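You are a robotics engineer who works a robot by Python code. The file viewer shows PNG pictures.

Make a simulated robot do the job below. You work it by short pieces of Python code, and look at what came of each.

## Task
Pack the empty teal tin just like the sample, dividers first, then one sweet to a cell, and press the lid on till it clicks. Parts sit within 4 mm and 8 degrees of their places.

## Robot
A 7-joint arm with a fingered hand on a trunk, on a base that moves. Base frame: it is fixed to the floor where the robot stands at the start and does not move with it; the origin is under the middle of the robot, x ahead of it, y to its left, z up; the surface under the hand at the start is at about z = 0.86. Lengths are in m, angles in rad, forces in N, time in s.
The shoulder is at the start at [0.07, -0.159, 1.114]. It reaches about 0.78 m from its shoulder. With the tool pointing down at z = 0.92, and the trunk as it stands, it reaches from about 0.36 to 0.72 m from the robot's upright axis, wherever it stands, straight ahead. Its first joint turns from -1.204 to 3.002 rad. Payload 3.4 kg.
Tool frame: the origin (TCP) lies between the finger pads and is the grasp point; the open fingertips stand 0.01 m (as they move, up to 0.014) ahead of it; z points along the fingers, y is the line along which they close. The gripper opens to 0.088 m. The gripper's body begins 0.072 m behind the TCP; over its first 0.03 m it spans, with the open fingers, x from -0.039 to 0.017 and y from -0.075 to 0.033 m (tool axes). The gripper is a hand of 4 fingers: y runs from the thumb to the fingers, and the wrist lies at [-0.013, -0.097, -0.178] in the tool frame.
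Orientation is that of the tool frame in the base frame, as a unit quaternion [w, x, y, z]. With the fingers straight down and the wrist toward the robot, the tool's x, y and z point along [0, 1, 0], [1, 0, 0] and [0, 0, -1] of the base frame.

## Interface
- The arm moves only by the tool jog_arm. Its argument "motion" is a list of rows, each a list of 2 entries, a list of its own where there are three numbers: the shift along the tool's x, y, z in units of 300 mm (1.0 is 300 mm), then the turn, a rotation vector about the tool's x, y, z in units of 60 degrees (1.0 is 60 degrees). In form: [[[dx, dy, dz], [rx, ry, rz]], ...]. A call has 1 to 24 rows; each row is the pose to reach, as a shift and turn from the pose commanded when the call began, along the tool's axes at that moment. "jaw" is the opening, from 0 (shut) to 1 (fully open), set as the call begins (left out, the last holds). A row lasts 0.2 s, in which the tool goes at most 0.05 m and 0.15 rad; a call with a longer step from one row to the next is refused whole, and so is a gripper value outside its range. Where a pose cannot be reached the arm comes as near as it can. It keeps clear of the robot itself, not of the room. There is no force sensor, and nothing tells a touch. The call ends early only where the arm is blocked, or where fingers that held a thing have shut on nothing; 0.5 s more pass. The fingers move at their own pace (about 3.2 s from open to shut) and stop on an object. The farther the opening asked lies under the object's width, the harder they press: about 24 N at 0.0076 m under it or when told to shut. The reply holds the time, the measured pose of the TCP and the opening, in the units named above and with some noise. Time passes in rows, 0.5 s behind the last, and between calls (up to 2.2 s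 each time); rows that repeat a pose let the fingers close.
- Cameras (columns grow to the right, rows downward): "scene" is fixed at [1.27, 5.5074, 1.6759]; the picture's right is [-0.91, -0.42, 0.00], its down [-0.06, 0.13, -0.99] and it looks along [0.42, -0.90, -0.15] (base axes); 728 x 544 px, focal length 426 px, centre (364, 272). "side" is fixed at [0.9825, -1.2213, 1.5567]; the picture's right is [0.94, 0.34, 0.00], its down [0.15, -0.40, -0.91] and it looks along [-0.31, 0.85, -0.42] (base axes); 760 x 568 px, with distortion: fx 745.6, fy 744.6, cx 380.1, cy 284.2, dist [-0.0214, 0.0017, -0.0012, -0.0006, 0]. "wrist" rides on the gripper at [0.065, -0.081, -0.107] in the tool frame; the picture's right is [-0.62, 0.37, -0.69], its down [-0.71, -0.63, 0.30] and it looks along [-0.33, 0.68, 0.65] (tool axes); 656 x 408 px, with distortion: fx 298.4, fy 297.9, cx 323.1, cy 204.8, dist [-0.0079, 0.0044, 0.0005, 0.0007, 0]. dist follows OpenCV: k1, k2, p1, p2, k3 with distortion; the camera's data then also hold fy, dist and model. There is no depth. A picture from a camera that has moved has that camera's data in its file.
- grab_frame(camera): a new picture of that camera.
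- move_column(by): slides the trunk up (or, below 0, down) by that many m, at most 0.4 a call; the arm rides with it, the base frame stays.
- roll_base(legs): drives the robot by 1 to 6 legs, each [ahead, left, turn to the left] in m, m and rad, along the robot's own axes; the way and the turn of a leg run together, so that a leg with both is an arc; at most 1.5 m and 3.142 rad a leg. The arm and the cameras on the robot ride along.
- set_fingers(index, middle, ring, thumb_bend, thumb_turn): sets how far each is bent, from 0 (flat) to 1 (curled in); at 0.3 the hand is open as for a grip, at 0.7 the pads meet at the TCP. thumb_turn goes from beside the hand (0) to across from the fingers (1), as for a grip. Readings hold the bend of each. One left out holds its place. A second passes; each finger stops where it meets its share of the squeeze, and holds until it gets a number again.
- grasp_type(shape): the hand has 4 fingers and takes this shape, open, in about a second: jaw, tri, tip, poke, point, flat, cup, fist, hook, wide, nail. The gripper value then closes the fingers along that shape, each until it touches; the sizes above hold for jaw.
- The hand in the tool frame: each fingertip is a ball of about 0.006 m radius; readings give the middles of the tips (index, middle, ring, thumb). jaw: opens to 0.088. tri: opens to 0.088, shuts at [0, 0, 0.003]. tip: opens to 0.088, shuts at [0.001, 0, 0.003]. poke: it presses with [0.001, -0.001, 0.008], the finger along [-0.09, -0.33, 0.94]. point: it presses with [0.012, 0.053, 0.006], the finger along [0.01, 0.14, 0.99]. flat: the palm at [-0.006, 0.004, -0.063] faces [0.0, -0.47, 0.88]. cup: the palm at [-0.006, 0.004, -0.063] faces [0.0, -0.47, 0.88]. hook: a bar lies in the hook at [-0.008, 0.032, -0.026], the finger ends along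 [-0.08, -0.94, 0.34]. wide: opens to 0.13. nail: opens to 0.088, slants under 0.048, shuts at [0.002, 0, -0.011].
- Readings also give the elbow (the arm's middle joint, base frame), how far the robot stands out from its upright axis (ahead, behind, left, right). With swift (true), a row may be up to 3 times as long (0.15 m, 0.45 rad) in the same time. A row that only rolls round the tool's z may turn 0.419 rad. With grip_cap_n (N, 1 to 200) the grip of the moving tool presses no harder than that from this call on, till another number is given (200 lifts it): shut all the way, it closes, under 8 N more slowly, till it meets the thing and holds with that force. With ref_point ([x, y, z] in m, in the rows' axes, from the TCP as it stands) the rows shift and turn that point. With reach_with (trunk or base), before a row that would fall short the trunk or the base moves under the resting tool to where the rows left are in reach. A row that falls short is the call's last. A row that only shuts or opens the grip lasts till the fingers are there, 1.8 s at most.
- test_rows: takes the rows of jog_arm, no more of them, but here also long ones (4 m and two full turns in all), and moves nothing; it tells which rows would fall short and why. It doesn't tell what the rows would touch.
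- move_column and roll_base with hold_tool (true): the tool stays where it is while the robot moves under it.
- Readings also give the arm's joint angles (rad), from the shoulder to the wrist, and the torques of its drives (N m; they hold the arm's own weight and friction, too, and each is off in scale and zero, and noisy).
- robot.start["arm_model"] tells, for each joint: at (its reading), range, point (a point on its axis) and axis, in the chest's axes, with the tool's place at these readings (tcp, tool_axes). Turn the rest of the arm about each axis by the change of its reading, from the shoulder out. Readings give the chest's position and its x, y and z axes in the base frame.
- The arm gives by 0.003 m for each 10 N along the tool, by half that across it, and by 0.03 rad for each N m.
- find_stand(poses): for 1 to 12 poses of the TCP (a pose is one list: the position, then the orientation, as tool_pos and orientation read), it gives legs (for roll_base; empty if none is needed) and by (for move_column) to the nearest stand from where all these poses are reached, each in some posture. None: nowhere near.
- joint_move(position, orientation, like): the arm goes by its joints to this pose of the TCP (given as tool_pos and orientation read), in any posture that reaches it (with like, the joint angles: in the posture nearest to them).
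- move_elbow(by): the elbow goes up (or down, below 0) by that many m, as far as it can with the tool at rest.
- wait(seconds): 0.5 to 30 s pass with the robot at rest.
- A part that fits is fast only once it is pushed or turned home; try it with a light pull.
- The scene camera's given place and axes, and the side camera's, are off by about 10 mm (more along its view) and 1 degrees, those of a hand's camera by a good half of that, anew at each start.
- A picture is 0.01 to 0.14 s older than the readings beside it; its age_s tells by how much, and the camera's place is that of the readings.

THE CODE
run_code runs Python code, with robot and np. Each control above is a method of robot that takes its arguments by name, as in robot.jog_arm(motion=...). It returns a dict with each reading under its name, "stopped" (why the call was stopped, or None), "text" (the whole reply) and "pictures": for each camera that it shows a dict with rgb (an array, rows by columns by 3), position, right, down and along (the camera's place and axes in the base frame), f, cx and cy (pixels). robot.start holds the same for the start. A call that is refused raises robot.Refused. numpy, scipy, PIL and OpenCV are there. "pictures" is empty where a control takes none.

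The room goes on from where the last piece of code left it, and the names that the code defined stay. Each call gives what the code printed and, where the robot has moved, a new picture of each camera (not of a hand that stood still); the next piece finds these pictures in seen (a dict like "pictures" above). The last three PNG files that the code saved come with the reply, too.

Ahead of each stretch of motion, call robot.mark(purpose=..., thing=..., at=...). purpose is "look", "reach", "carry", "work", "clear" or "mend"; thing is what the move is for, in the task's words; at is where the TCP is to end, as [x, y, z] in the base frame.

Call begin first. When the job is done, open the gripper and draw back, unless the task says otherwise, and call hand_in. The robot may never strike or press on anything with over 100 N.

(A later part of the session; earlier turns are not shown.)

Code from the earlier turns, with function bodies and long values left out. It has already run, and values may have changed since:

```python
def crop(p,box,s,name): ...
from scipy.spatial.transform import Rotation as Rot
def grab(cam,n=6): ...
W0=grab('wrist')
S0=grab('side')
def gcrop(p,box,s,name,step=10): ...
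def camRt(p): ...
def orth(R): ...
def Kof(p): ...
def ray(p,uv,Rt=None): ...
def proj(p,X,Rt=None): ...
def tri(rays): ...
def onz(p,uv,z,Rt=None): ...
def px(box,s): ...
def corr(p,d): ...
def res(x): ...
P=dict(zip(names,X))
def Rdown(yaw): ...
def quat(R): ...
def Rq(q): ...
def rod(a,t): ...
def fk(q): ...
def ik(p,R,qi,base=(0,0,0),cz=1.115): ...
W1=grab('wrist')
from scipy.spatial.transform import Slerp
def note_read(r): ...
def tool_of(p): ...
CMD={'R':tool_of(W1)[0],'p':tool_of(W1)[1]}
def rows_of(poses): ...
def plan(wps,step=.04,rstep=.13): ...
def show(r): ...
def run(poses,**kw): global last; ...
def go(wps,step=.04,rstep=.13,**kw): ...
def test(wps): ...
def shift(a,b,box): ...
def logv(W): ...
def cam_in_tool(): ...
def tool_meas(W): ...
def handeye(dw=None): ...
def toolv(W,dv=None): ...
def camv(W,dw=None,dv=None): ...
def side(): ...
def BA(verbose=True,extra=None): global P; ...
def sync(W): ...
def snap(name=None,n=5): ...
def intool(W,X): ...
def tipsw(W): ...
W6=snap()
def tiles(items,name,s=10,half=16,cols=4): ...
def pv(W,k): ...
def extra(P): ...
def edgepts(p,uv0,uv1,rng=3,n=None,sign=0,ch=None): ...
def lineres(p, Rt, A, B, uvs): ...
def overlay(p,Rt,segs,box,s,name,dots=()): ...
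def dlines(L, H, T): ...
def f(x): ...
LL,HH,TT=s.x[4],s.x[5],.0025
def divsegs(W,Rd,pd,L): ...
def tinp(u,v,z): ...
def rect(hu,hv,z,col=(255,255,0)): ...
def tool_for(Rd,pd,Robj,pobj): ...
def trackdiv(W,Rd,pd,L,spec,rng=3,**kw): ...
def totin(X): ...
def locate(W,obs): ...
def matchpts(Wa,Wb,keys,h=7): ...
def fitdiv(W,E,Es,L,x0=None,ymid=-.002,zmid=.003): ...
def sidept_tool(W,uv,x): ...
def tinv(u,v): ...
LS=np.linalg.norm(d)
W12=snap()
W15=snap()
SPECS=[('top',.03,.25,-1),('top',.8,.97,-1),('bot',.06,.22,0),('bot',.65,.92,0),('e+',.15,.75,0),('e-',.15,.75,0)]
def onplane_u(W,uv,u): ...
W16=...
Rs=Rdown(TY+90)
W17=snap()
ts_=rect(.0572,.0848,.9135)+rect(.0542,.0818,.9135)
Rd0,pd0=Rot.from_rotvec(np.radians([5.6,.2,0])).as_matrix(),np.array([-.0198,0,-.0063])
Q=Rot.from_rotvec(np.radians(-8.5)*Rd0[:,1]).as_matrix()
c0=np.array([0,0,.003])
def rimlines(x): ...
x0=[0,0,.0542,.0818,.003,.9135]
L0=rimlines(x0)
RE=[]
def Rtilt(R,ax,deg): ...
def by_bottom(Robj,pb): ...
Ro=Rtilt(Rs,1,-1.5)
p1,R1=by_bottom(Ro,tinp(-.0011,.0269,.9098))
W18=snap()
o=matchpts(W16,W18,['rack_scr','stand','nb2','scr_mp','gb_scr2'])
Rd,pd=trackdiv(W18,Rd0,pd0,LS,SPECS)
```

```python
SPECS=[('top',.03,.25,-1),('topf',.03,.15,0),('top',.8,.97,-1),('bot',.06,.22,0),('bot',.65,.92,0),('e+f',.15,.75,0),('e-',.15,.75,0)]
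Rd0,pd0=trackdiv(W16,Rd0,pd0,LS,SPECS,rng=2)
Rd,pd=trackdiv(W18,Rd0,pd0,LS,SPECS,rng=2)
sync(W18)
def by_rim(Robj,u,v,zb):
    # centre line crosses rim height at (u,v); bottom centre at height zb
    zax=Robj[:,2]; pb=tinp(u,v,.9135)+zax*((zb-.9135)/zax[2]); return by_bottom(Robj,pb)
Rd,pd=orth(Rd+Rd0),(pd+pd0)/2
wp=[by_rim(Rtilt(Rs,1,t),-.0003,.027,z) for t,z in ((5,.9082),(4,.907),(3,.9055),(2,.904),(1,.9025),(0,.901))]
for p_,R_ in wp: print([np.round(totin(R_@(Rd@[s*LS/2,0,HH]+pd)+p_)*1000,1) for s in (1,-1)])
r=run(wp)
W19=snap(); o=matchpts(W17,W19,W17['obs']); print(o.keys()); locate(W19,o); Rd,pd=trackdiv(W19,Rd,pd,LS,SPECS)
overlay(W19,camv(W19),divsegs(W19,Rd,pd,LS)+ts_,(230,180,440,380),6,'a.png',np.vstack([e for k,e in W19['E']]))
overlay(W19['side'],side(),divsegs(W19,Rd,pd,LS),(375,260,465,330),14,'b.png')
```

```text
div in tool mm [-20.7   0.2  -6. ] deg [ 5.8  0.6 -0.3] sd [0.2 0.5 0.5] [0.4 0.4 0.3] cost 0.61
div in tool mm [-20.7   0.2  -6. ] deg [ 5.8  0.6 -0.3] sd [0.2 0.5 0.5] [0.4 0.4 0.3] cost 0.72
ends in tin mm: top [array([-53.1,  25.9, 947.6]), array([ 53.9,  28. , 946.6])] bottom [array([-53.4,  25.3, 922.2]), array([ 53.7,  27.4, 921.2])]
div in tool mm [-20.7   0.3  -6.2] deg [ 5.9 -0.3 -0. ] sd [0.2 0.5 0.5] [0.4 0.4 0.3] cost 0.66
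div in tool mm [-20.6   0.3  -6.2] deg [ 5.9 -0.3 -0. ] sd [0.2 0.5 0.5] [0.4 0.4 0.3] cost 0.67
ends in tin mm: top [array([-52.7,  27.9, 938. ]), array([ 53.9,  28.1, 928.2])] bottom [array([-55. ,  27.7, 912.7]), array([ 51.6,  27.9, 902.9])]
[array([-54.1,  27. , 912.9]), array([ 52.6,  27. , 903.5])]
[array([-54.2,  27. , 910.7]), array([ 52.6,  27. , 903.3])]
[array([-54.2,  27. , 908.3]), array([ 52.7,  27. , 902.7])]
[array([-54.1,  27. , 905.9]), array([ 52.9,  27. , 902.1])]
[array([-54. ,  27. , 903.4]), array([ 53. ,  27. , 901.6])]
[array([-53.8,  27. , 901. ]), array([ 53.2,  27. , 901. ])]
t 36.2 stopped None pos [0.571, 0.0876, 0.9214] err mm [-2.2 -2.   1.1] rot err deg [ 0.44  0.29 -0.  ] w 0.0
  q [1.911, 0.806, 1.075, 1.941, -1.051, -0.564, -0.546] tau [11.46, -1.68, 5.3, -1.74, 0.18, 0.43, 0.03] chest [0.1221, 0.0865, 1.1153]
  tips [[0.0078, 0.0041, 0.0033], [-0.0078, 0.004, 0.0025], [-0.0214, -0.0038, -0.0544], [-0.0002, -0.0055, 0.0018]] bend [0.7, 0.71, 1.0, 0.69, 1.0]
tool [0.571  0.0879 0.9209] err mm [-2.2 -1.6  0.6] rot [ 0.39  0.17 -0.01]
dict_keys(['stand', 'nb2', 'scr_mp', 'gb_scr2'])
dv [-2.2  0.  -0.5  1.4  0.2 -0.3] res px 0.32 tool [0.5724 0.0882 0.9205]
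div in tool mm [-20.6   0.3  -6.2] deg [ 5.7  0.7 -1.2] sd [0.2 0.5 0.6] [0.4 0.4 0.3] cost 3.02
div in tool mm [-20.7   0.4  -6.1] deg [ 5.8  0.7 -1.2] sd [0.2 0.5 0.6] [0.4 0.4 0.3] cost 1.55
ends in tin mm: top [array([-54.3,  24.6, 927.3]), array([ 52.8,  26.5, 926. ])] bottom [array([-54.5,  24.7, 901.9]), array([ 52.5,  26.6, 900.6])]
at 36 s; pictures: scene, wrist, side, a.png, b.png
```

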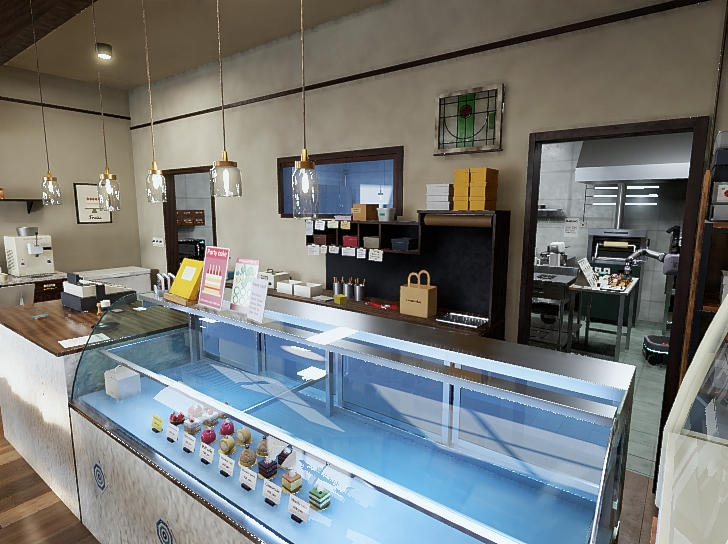

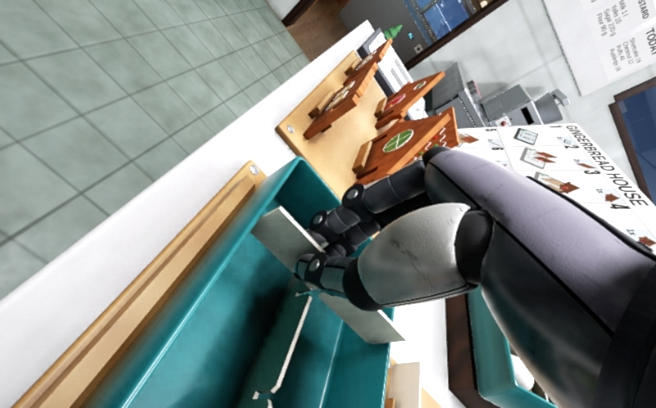

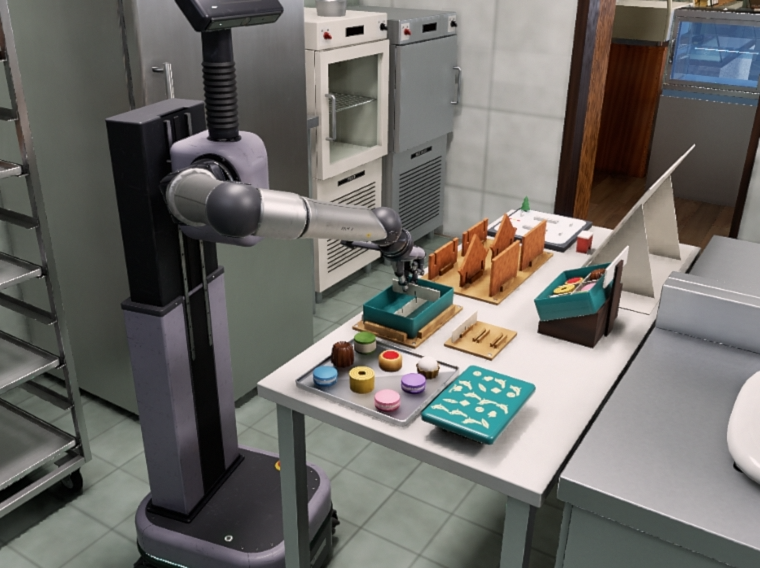

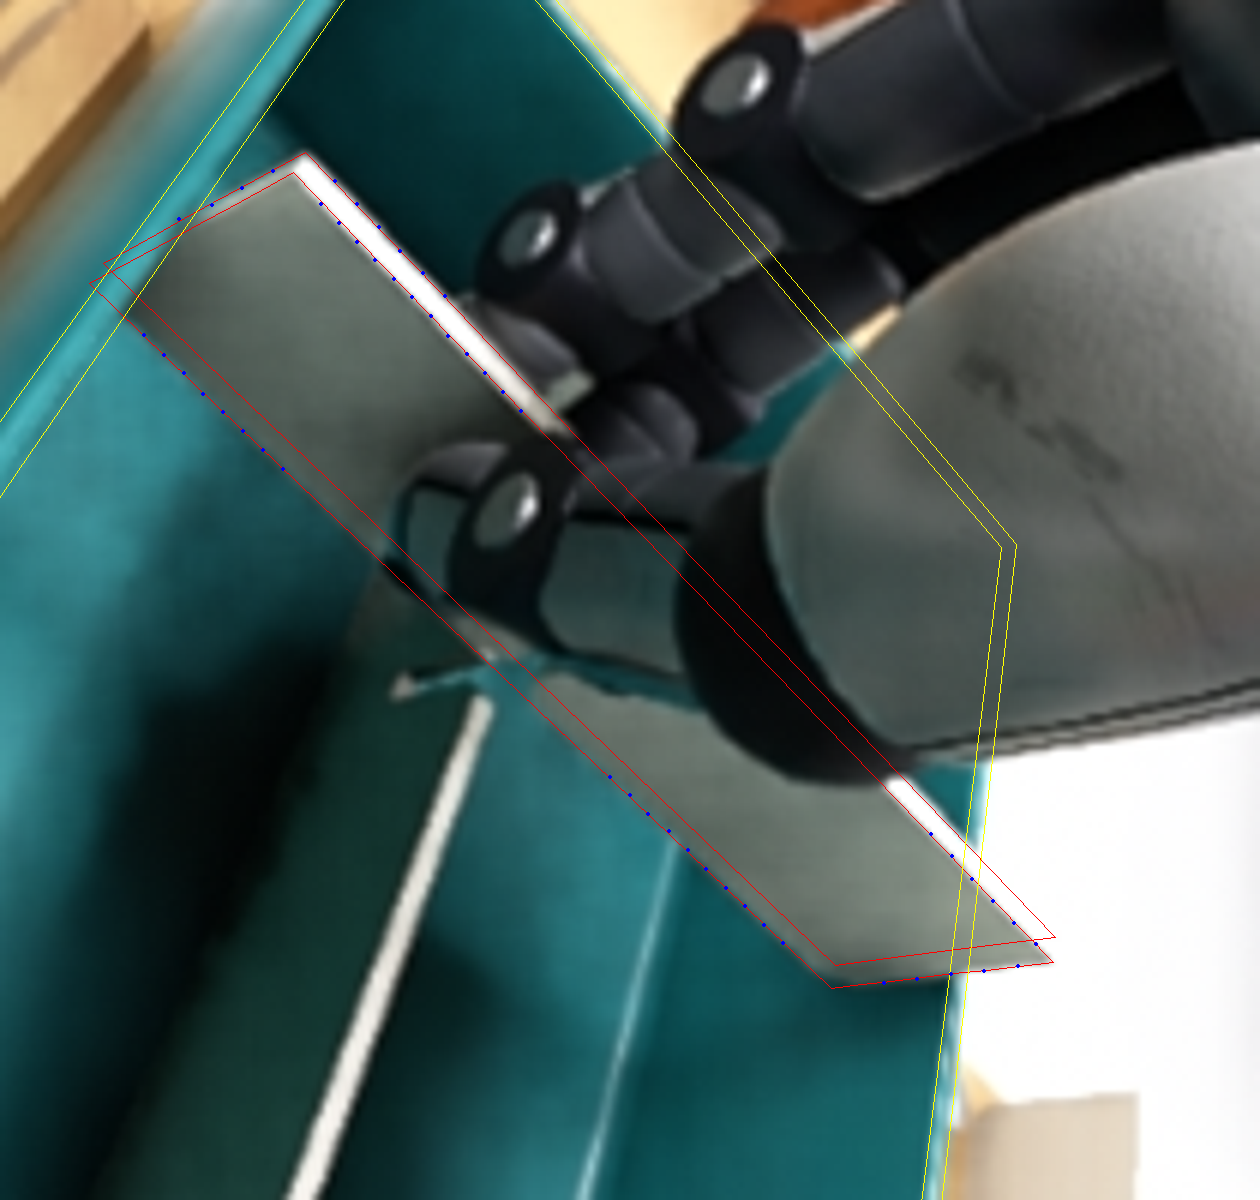

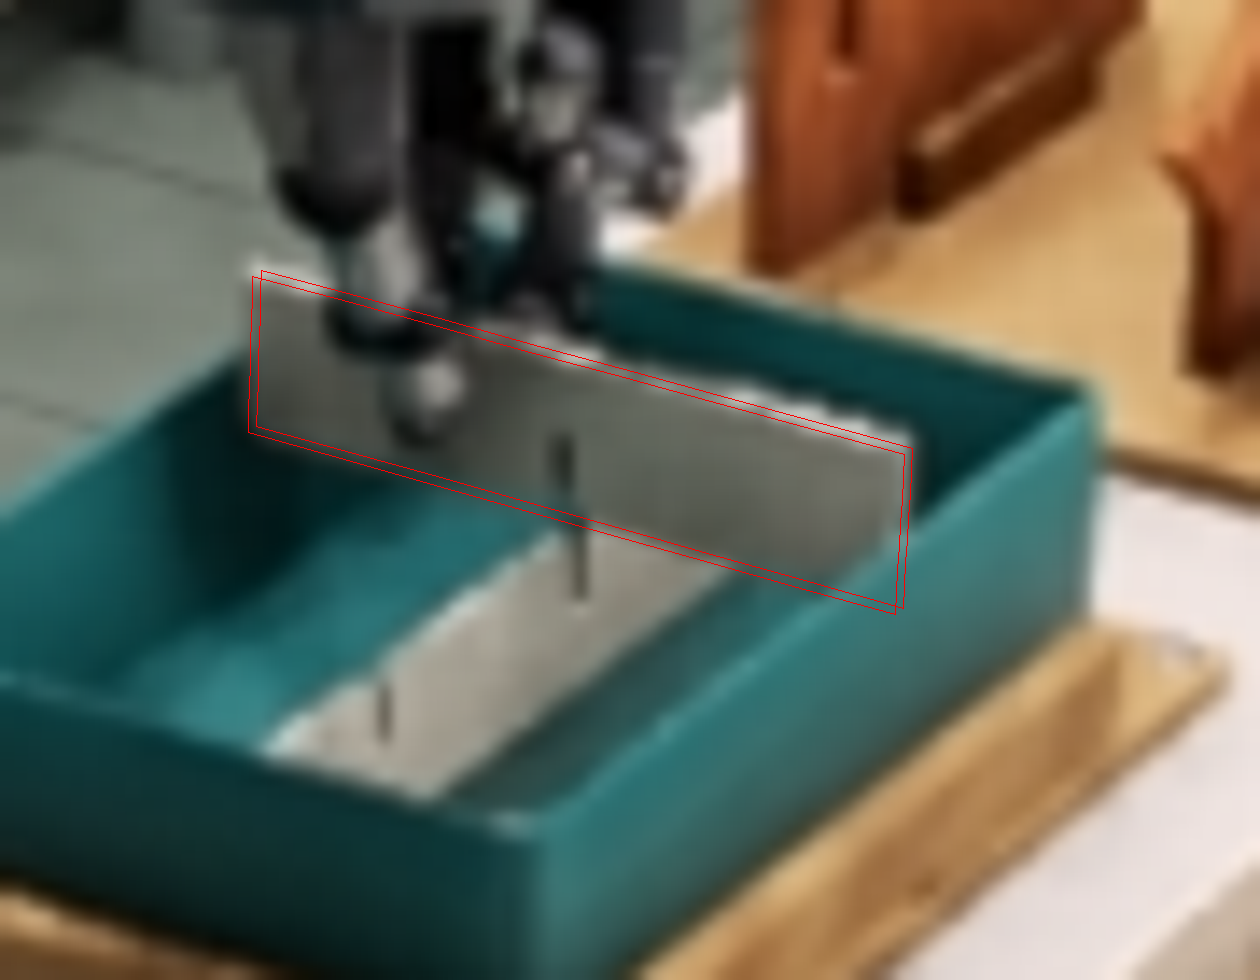

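```python
for W in (W16,W17,W18,W19):
    print([np.round(shift(S0,W['side'],b),2) for b in ((356,300,372,320),(402,312,424,330),(446,283,458,302),(440,338,460,352))])
tiles([(W['side'],(412,322),'') for W in (W16,W18,W19)]+[(W['side'],(447,294),'') for W in (W16,W18,W19)],'c.png',14,16,3);
for W in (W16,W17,W18,W19):
    print(totin(onz(W,W['obs']['nb2'],P['nb2'][2],camv(W))))
```

```text
[array([ 0.04, -0.04], dtype=float32), array([-0.63,  0.49], dtype=float32), array([-0.04, -0.05], dtype=float32), array([-0.07, -0.05], dtype=float32)]
[array([ 0.22, -0.19], dtype=float32), array([-0.9 ,  0.46], dtype=float32), array([ 0.04, -0.06], dtype=float32), array([-0.09, -0.04], dtype=float32)]
[array([ 0.07, -0.15], dtype=float32), array([-0.8 ,  0.35], dtype=float32), array([-0.03, -0.06], dtype=float32), array([-0.12, -0.05], dtype=float32)]
[array([-0.01, -0.08], dtype=float32), array([-0.79,  0.39], dtype=float32), array([-0.47, -0.05], dtype=float32), array([-0.1 , -0.05], dtype=float32)]
[-0.0009 -0.0278  0.8871]
[-0.0008 -0.0279  0.8871]
[-0.0008 -0.0278  0.8871]
[-0.001  -0.0279  0.8871]
at 36 s; pictures: c.png
```

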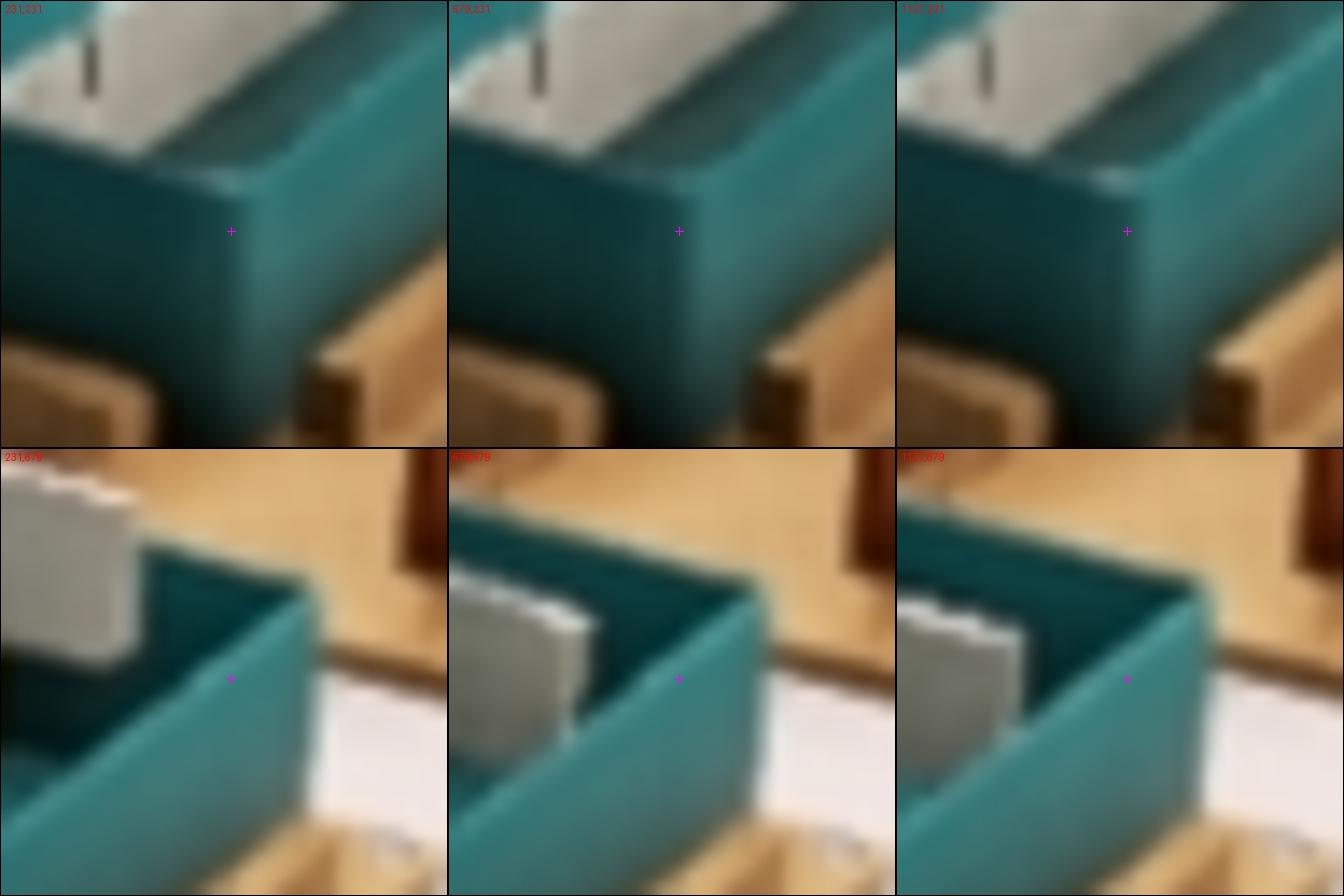

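```python
sync(W19)
Rd,pd=Rot.from_rotvec(np.radians([5.8,.6,-.6])).as_matrix(),np.array([-.0207,.0003,-.0061])
pa,Ra=by_bottom(Rs,tinp(-.0008,.027,.899)); pb,_=by_bottom(Rs,tinp(-.0008,.027,.886))
robot.mark(purpose='carry',thing='short divider',at=(pb-[0,0,.013]).tolist())
r=go([(pa,Ra,.002),(pb,Ra,.0035)],rstep=.03)
W20=snap(); o=matchpts(W19,W20,W19['obs']); print(o.keys()); locate(W20,o)
SPEC2=[('top',.05,.25,-1),('topf',.05,.15,0),('top',.8,.95,-1),('topf',.8,.95,0),('bot',.15,.24,0),('bot',.68,.92,0),('e-',.15,.75,0)]
Rd,pd=trackdiv(W20,Rd,pd,LS,SPEC2)
overlay(W20,camv(W20),divsegs(W20,Rd,pd,LS),(230,180,440,380),6,'a.png',np.vstack([e for k,e in W20['E']]))
overlay(W20['side'],side(),divsegs(W20,Rd,pd,LS),(375,260,465,330),14,'b.png')
```

```text
t 37.8 stopped None pos [0.5725, 0.0909, 0.9042] err mm [-0.2  1.1 -0.9] rot err deg [-0.07  0.1  -0.05] w 0.0
  q [1.899, 0.782, 1.04, 1.937, -1.087, -0.518, -0.524] tau [10.74, -1.85, 5.08, -2.18, 0.12, 0.5, -0.01] chest [0.1221, 0.0866, 1.1153]
  tips [[0.0075, 0.0034, 0.0035], [-0.0078, 0.004, 0.0025], [-0.0214, -0.0038, -0.0544], [0.0002, -0.0072, 0.0019]] bend [0.71, 0.71, 1.0, 0.69, 1.0]
tool [0.5723 0.0905 0.9042] err mm [-0.4  0.8 -0.9] rot [-0.07  0.14  0.01]
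dict_keys(['stand', 'nb2', 'scr_mp', 'gb_scr2'])
dv [-2.9  0.6 -1.3  1.2 -0.3  0.8] res px 0.61 tool [0.5735 0.0903 0.9049]
div in tool mm [-20.7  -0.3  -6.7] deg [ 4.5  2.2 -2.1] sd [4.  0.7 0.9] [0.5 1.  0.9] cost 1.54
div in tool mm [-19.5  -0.3  -6.7] deg [ 4.5  2.3 -2.1] sd [2.  0.7 0.9] [0.5 0.9 0.8] cost 1.66
ends in tin mm: top [array([-54.8,  25.5, 913.3]), array([ 52.1,  28.5, 910.1])] bottom [array([-55.6,  26. , 887.9]), array([ 51.4,  28.9, 884.7])]
at 38 s; pictures: scene, wrist, side, a.png, b.png
```

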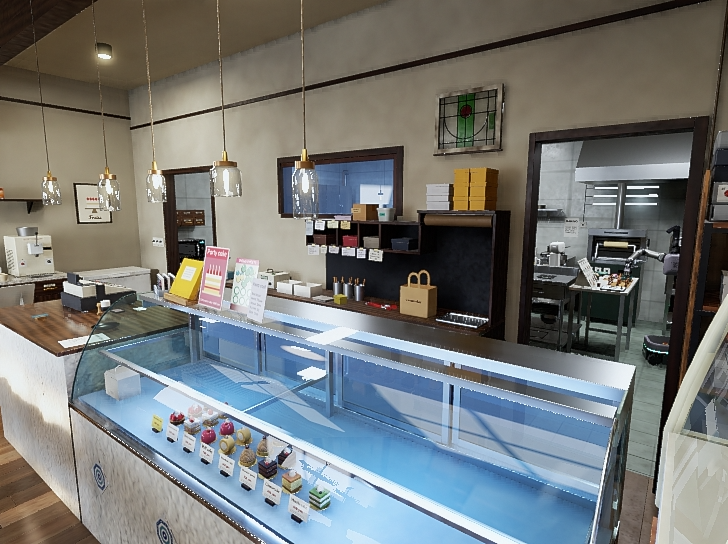

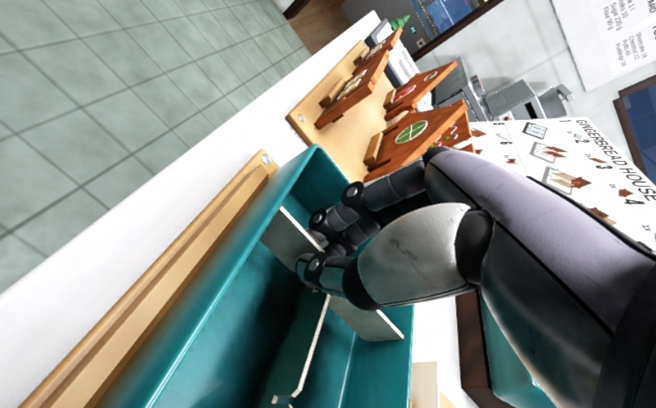

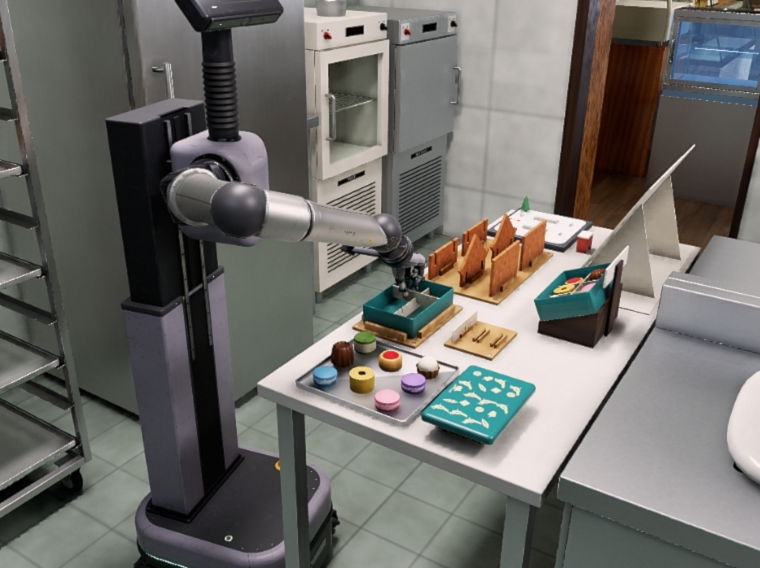

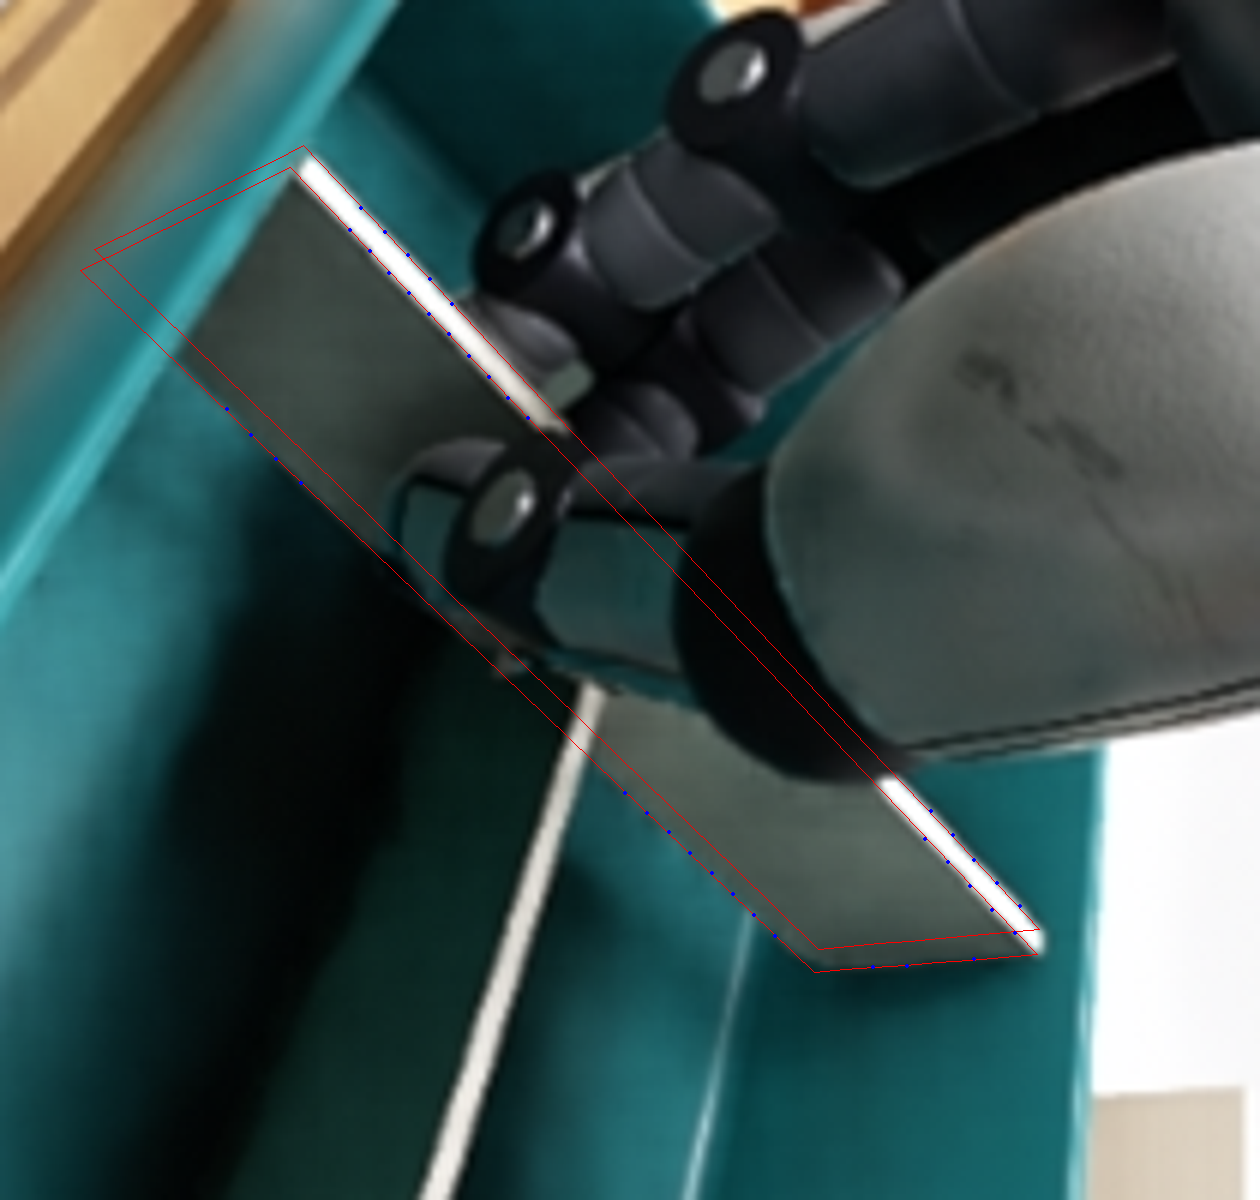

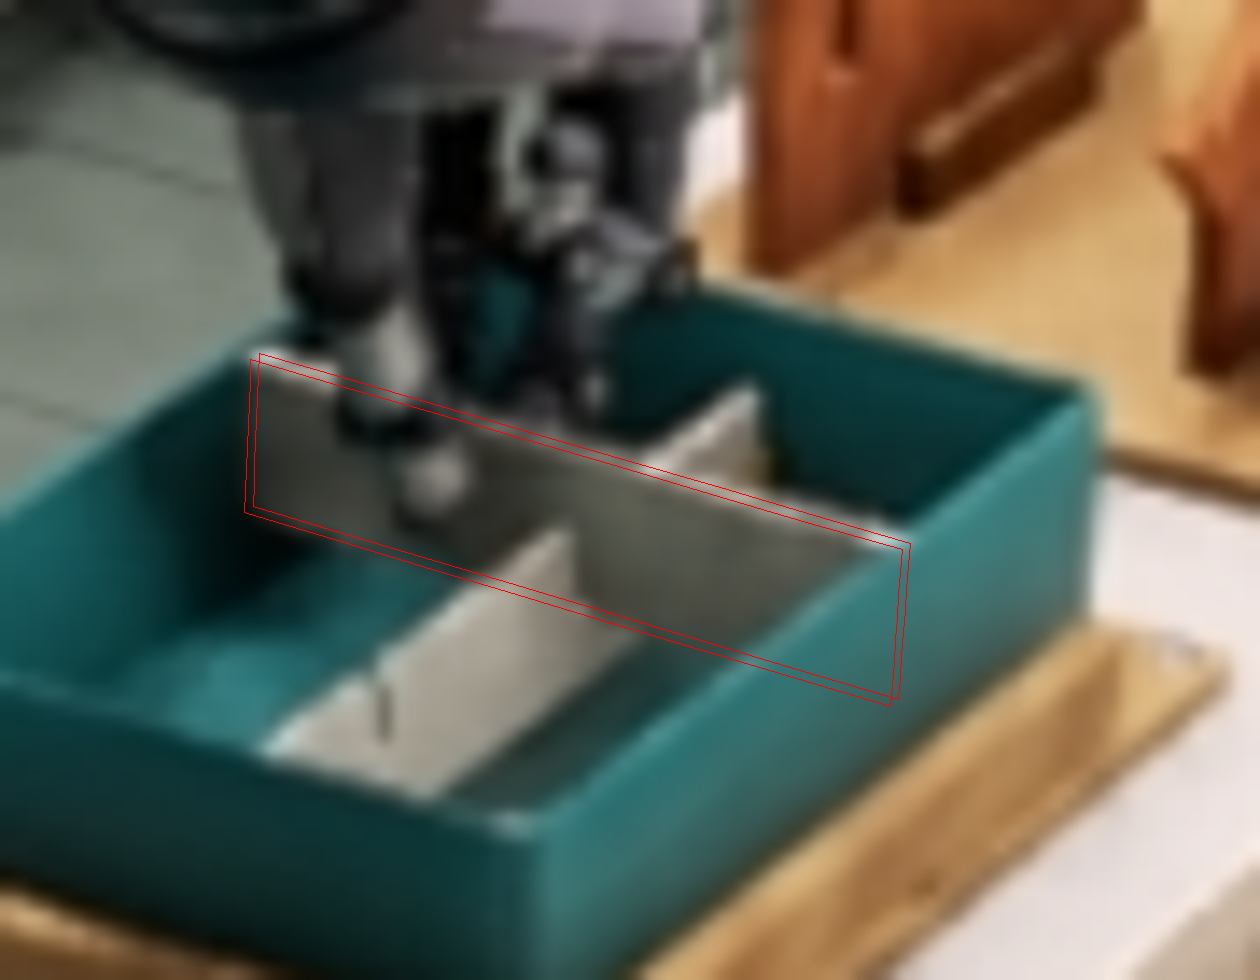

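```python
Rz=lambda d:Rot.from_euler('z',d,degrees=True).as_matrix()
p0=CMD['p'].copy(); Rn=Rz(-.7)@CMD['R']
pe=p0+tinv(.0004,0)-[0,0,.0142]
robot.mark(purpose='work',thing='short divider',at=pe.tolist())
r=go([(p0+tinv(.0004,0)-[0,0,.003],Rn,.004),(pe,None,.003)])
W21=snap(); o=matchpts(W20,W21,['stand','scr_mp','gb_scr2','nb2']); print(o.keys()); locate(W21,o)
SPEC3=[('top',.12,.25,-1),('topf',.1,.2,0),('top',.8,.95,-1),('topf',.8,.95,0),('bot',.75,.92,0),('e-',.15,.75,0)]
Rd,pd=trackdiv(W21,Rd,pd,LS,SPEC3)
gcrop(W21,(230,180,440,400),6,'a.png')
overlay(W21['side'],side(),divsegs(W21,Rd,pd,LS),(375,260,465,330),14,'b.png')
```

```text
t 39.1 stopped None pos [0.5709, 0.0889, 0.8913] err mm [-2.2 -0.8  0.4] rot err deg [-0.06  0.12  0.08] w 0.0
  q [1.881, 0.773, 1.018, 1.934, -1.107, -0.483, -0.52] tau [9.68, -1.85, 4.08, -1.98, 0.0, 0.25, -0.04] chest [0.1218, 0.0865, 1.1153]
  tips [[0.0075, 0.0034, 0.0035], [-0.0078, 0.004, 0.0025], [-0.0214, -0.0038, -0.0544], [0.0003, -0.0056, 0.0021]] bend [0.71, 0.71, 1.0, 0.69, 1.0]
tool [0.5712 0.0886 0.8918] err mm [-1.9 -1.1  0.9] rot [-0.07  0.15  0.14]
dict_keys(['stand', 'scr_mp', 'gb_scr2', 'nb2'])
dv [-3.3  1.  -0.5  2.   0.9  0.2] res px 0.5 tool [0.5732 0.0895 0.892 ]
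div in tool mm [-22.3   1.1  -6.1] deg [ 6.8  1.8 -3.3] sd [3.5 1.  1.1] [1.4 1.7 1.5] cost 8.26
div in tool mm [-21.5   1.   -6.3] deg [ 5.8  1.1 -2.7] sd [3.4 0.9 1. ] [1.  1.6 1.5] cost 0.43
ends in tin mm: top [array([-52.9,  25.8, 899.1]), array([ 54.1,  28.7, 898. ])] bottom [array([-53.2,  25.7, 873.7]), array([ 53.8,  28.6, 872.6])]
at 39 s; pictures: scene, wrist, side, a.png, b.png
```

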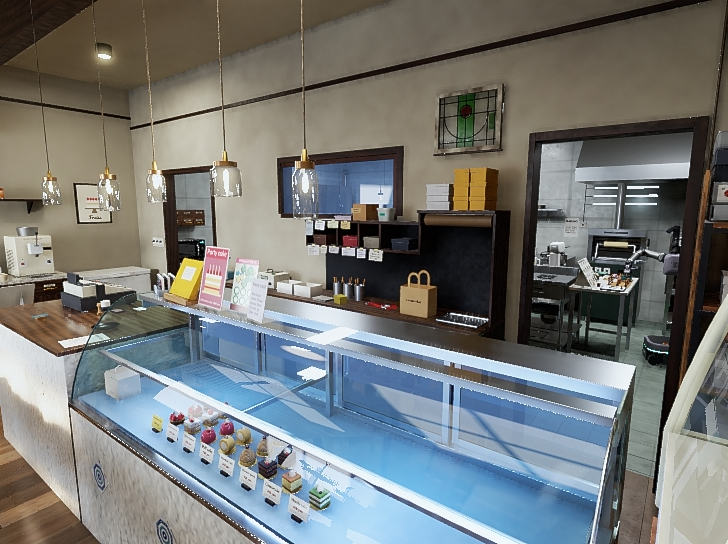

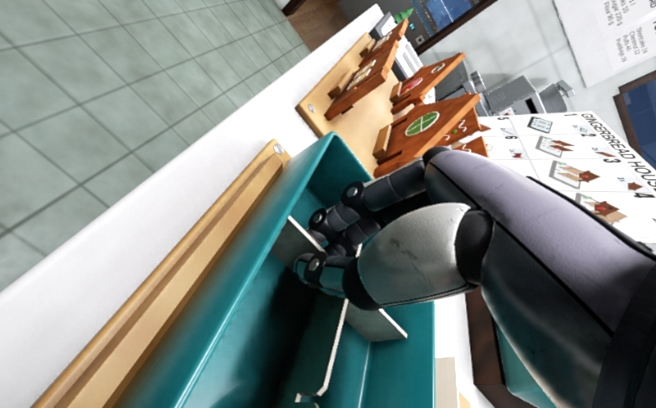

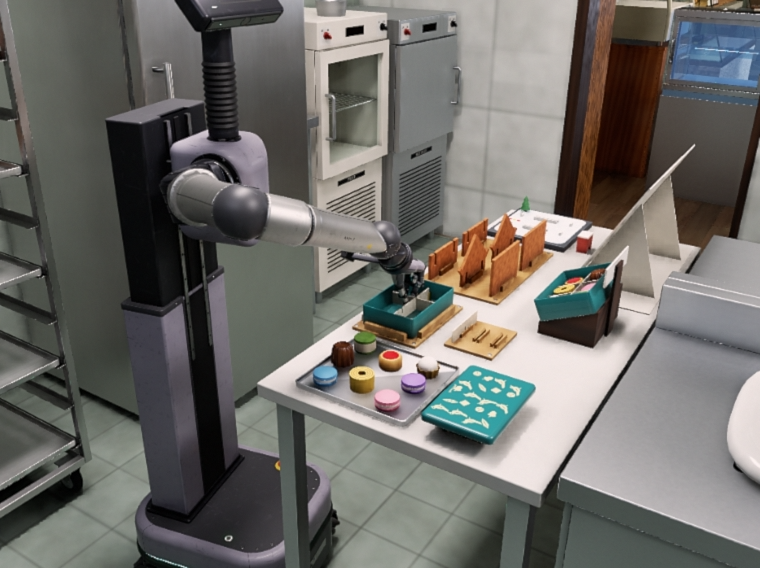

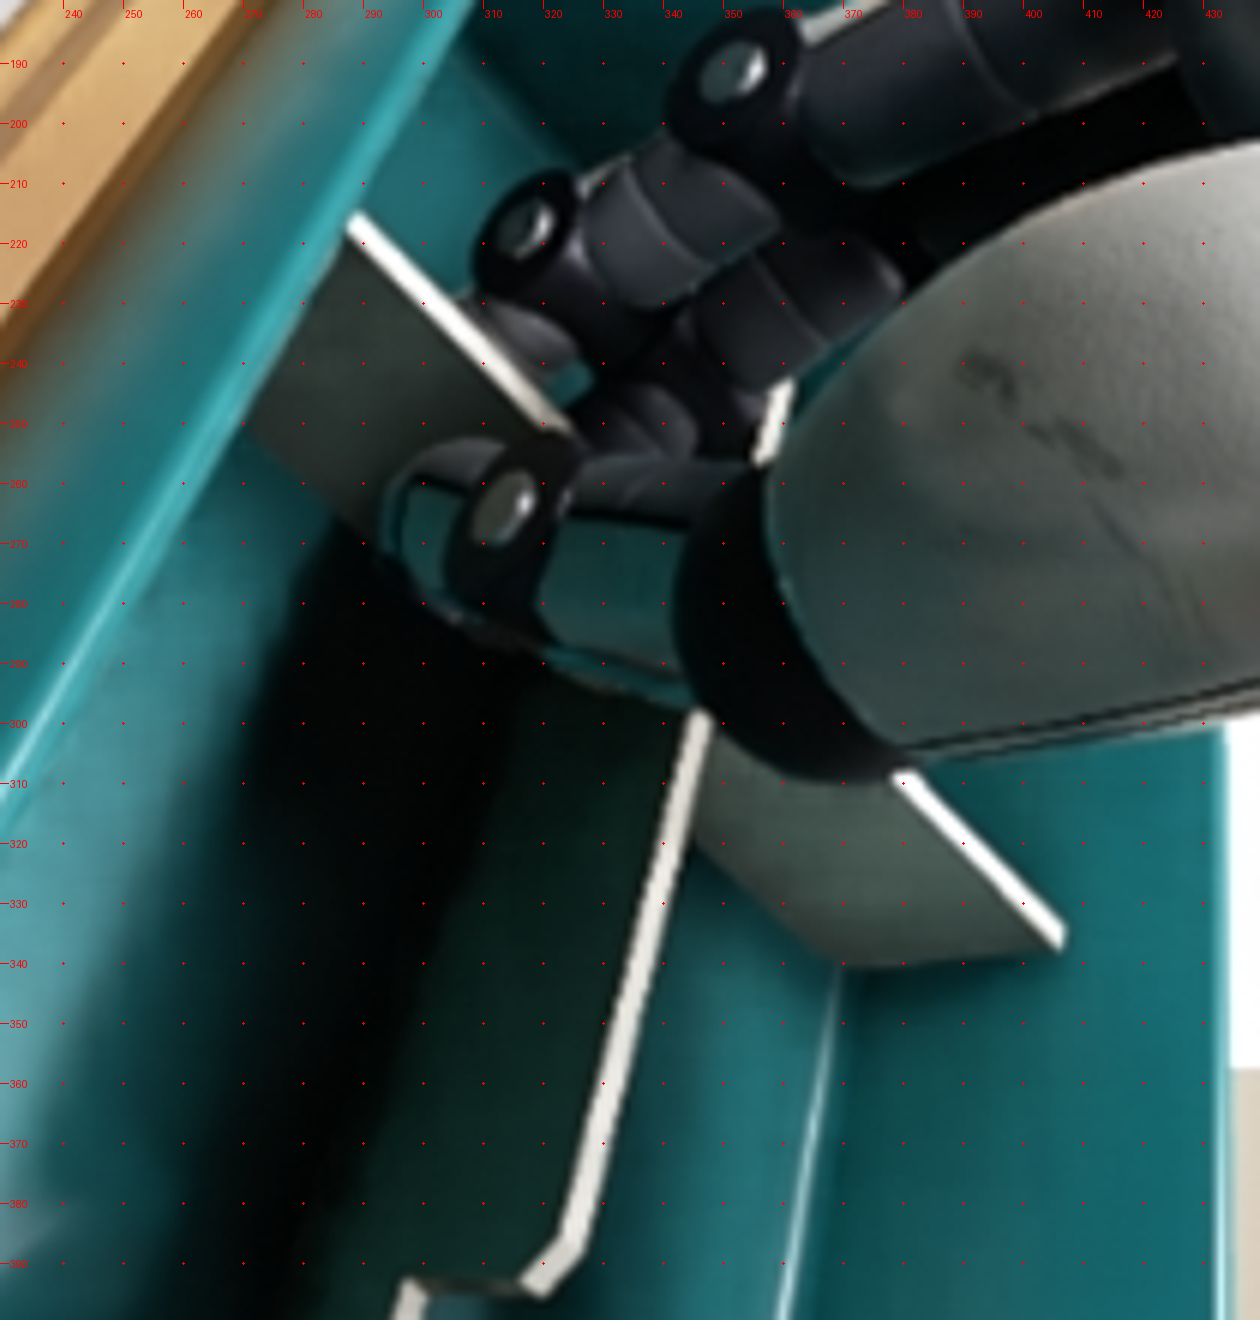

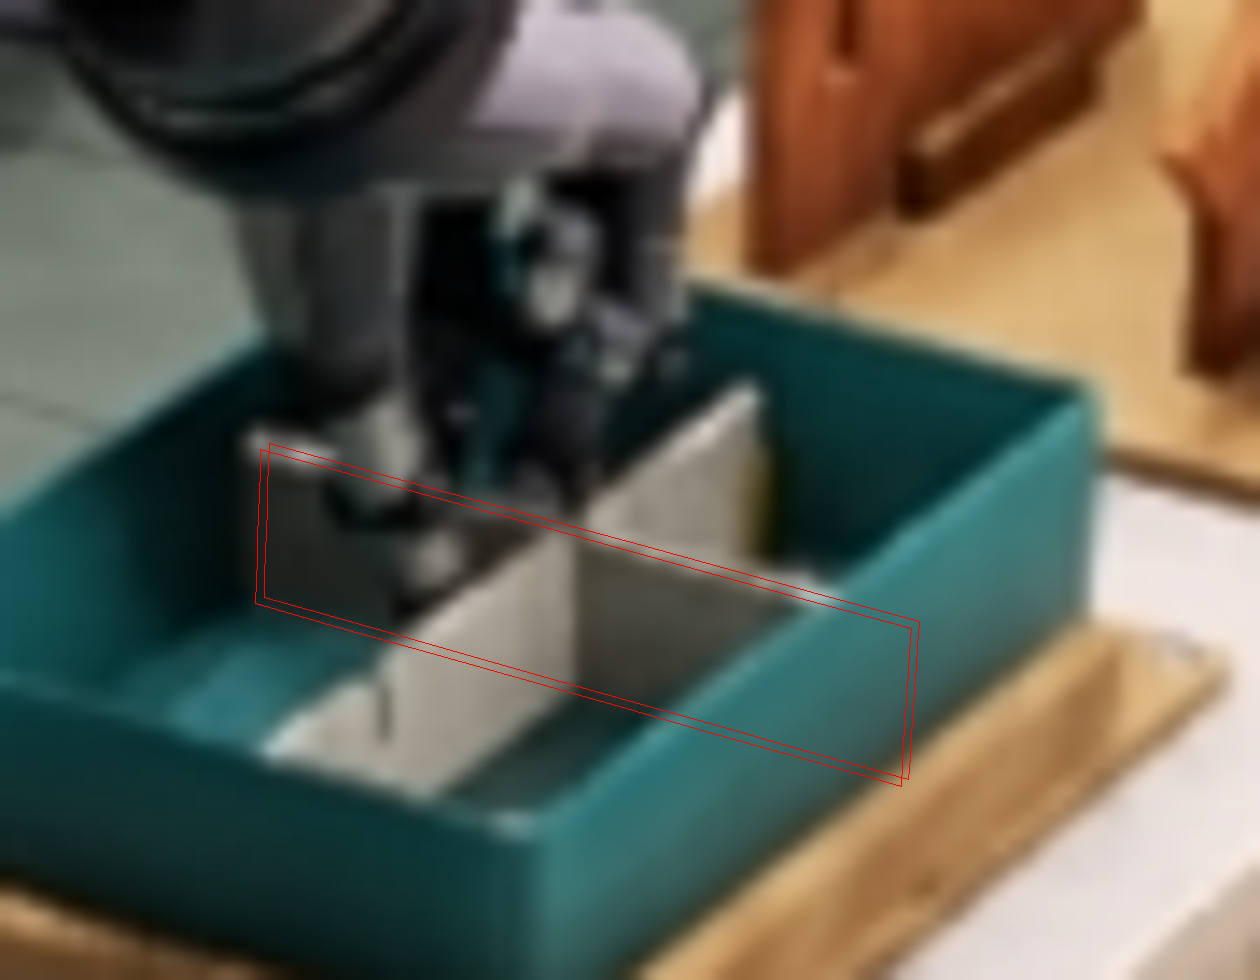

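```python
p0=CMD['p'].copy()
r=go([(p0-[0,0,.0018],None)])
robot.mark(purpose='clear',thing='short divider',at=(p0+[0,0,.05]).tolist())
r=go([(p0,None),(p0+[0,0,.001],None),(p0+[0,0,.002],None)],jaw=.17)
c1=(P['s1p']+P['s1m'])/2; d=P['s1p']-P['s1m']; y1=-np.degrees(np.arctan2(d[0],d[1]))
g=c1+d/np.linalg.norm(d)*.021-[0,0,.005]+tinv(.001,0)
robot.mark(purpose='reach',thing='short divider',at=g.tolist())
Rm=Slerp([0,1],Rot.from_matrix([CMD['R'],Rdown(y1)]))
r=go([(p0+[0,0,.022],None),(p0+[0,0,.05],None),([.61,.078,.962],Rm(.35).as_matrix()),([.70,.054,.95],Rm(.92).as_matrix()),(g+[0,0,.024],Rdown(y1),.02)])
W22=snap()
ta=tiles([(W22,pv(W22,k),k) for k in ('rack_scr','s1p','s1m','stand')],'b.png')
gcrop(W22['side'],(355,260,485,350),10,'a.png')
```

```text
t 39.9 stopped None pos [0.5721, 0.0896, 0.8898] err mm [-1.  -0.1  0.7] rot err deg [ 0.03 -0.12  0.06] w 0.0
  q [1.864, 0.782, 1.035, 1.936, -1.133, -0.487, -0.508] tau [8.35, -1.28, 3.44, -1.14, -0.07, -0.32, 0.03] chest [0.1211, 0.0874, 1.1134]
  tips [[0.0075, 0.0034, 0.0035], [-0.0078, 0.004, 0.0025], [-0.0214, -0.0038, -0.0544], [0.0003, -0.0056, 0.0021]] bend [0.71, 0.71, 1.0, 0.69, 1.0]
t 41.0 stopped None pos [0.5727, 0.0886, 0.8912] err mm [-0.4 -1.1 -1.7] rot err deg [-0.15  0.36  0.21] w 0.0138
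  q [1.866, 0.782, 1.037, 1.936, -1.127, -0.496, -0.508] tau [11.48, -0.69, 5.39, -1.79, 0.17, 0.43, -0.01] chest [0.1222, 0.0868, 1.1135]
  tips [[0.0081, 0.0125, 0.0029], [-0.0084, 0.0132, 0.003], [-0.0208, -0.0059, -0.0491], [0.0003, -0.0126, 0.0019]] bend [0.64, 0.63, 0.97, 0.64, 1.0]
t 44.9 stopped None pos [0.7146, 0.0539, 0.9119] err mm [ 0.4  2.3 -1.1] rot err deg [-0.16  0.02  0.14] w 0.0152
  q [2.154, 0.188, 0.658, 1.566, -1.677, -0.782, 1.634] tau [13.16, -0.15, 2.88, -4.16, -0.37, 0.03, 0.04] chest [0.1223, 0.0872, 1.1138]
  tips [[0.007, 0.013, 0.0029], [-0.0084, 0.0132, 0.003], [-0.0214, -0.0065, -0.0474], [0.0004, -0.0141, 0.0019]] bend [0.63, 0.63, 0.95, 0.64, 1.0]
tool [0.7142 0.0532 0.9123] err mm [-0.   1.5 -0.7] rot [-0.18 -0.02  0.13]
at 45 s; pictures: scene, wrist, side, b.png, a.png
```

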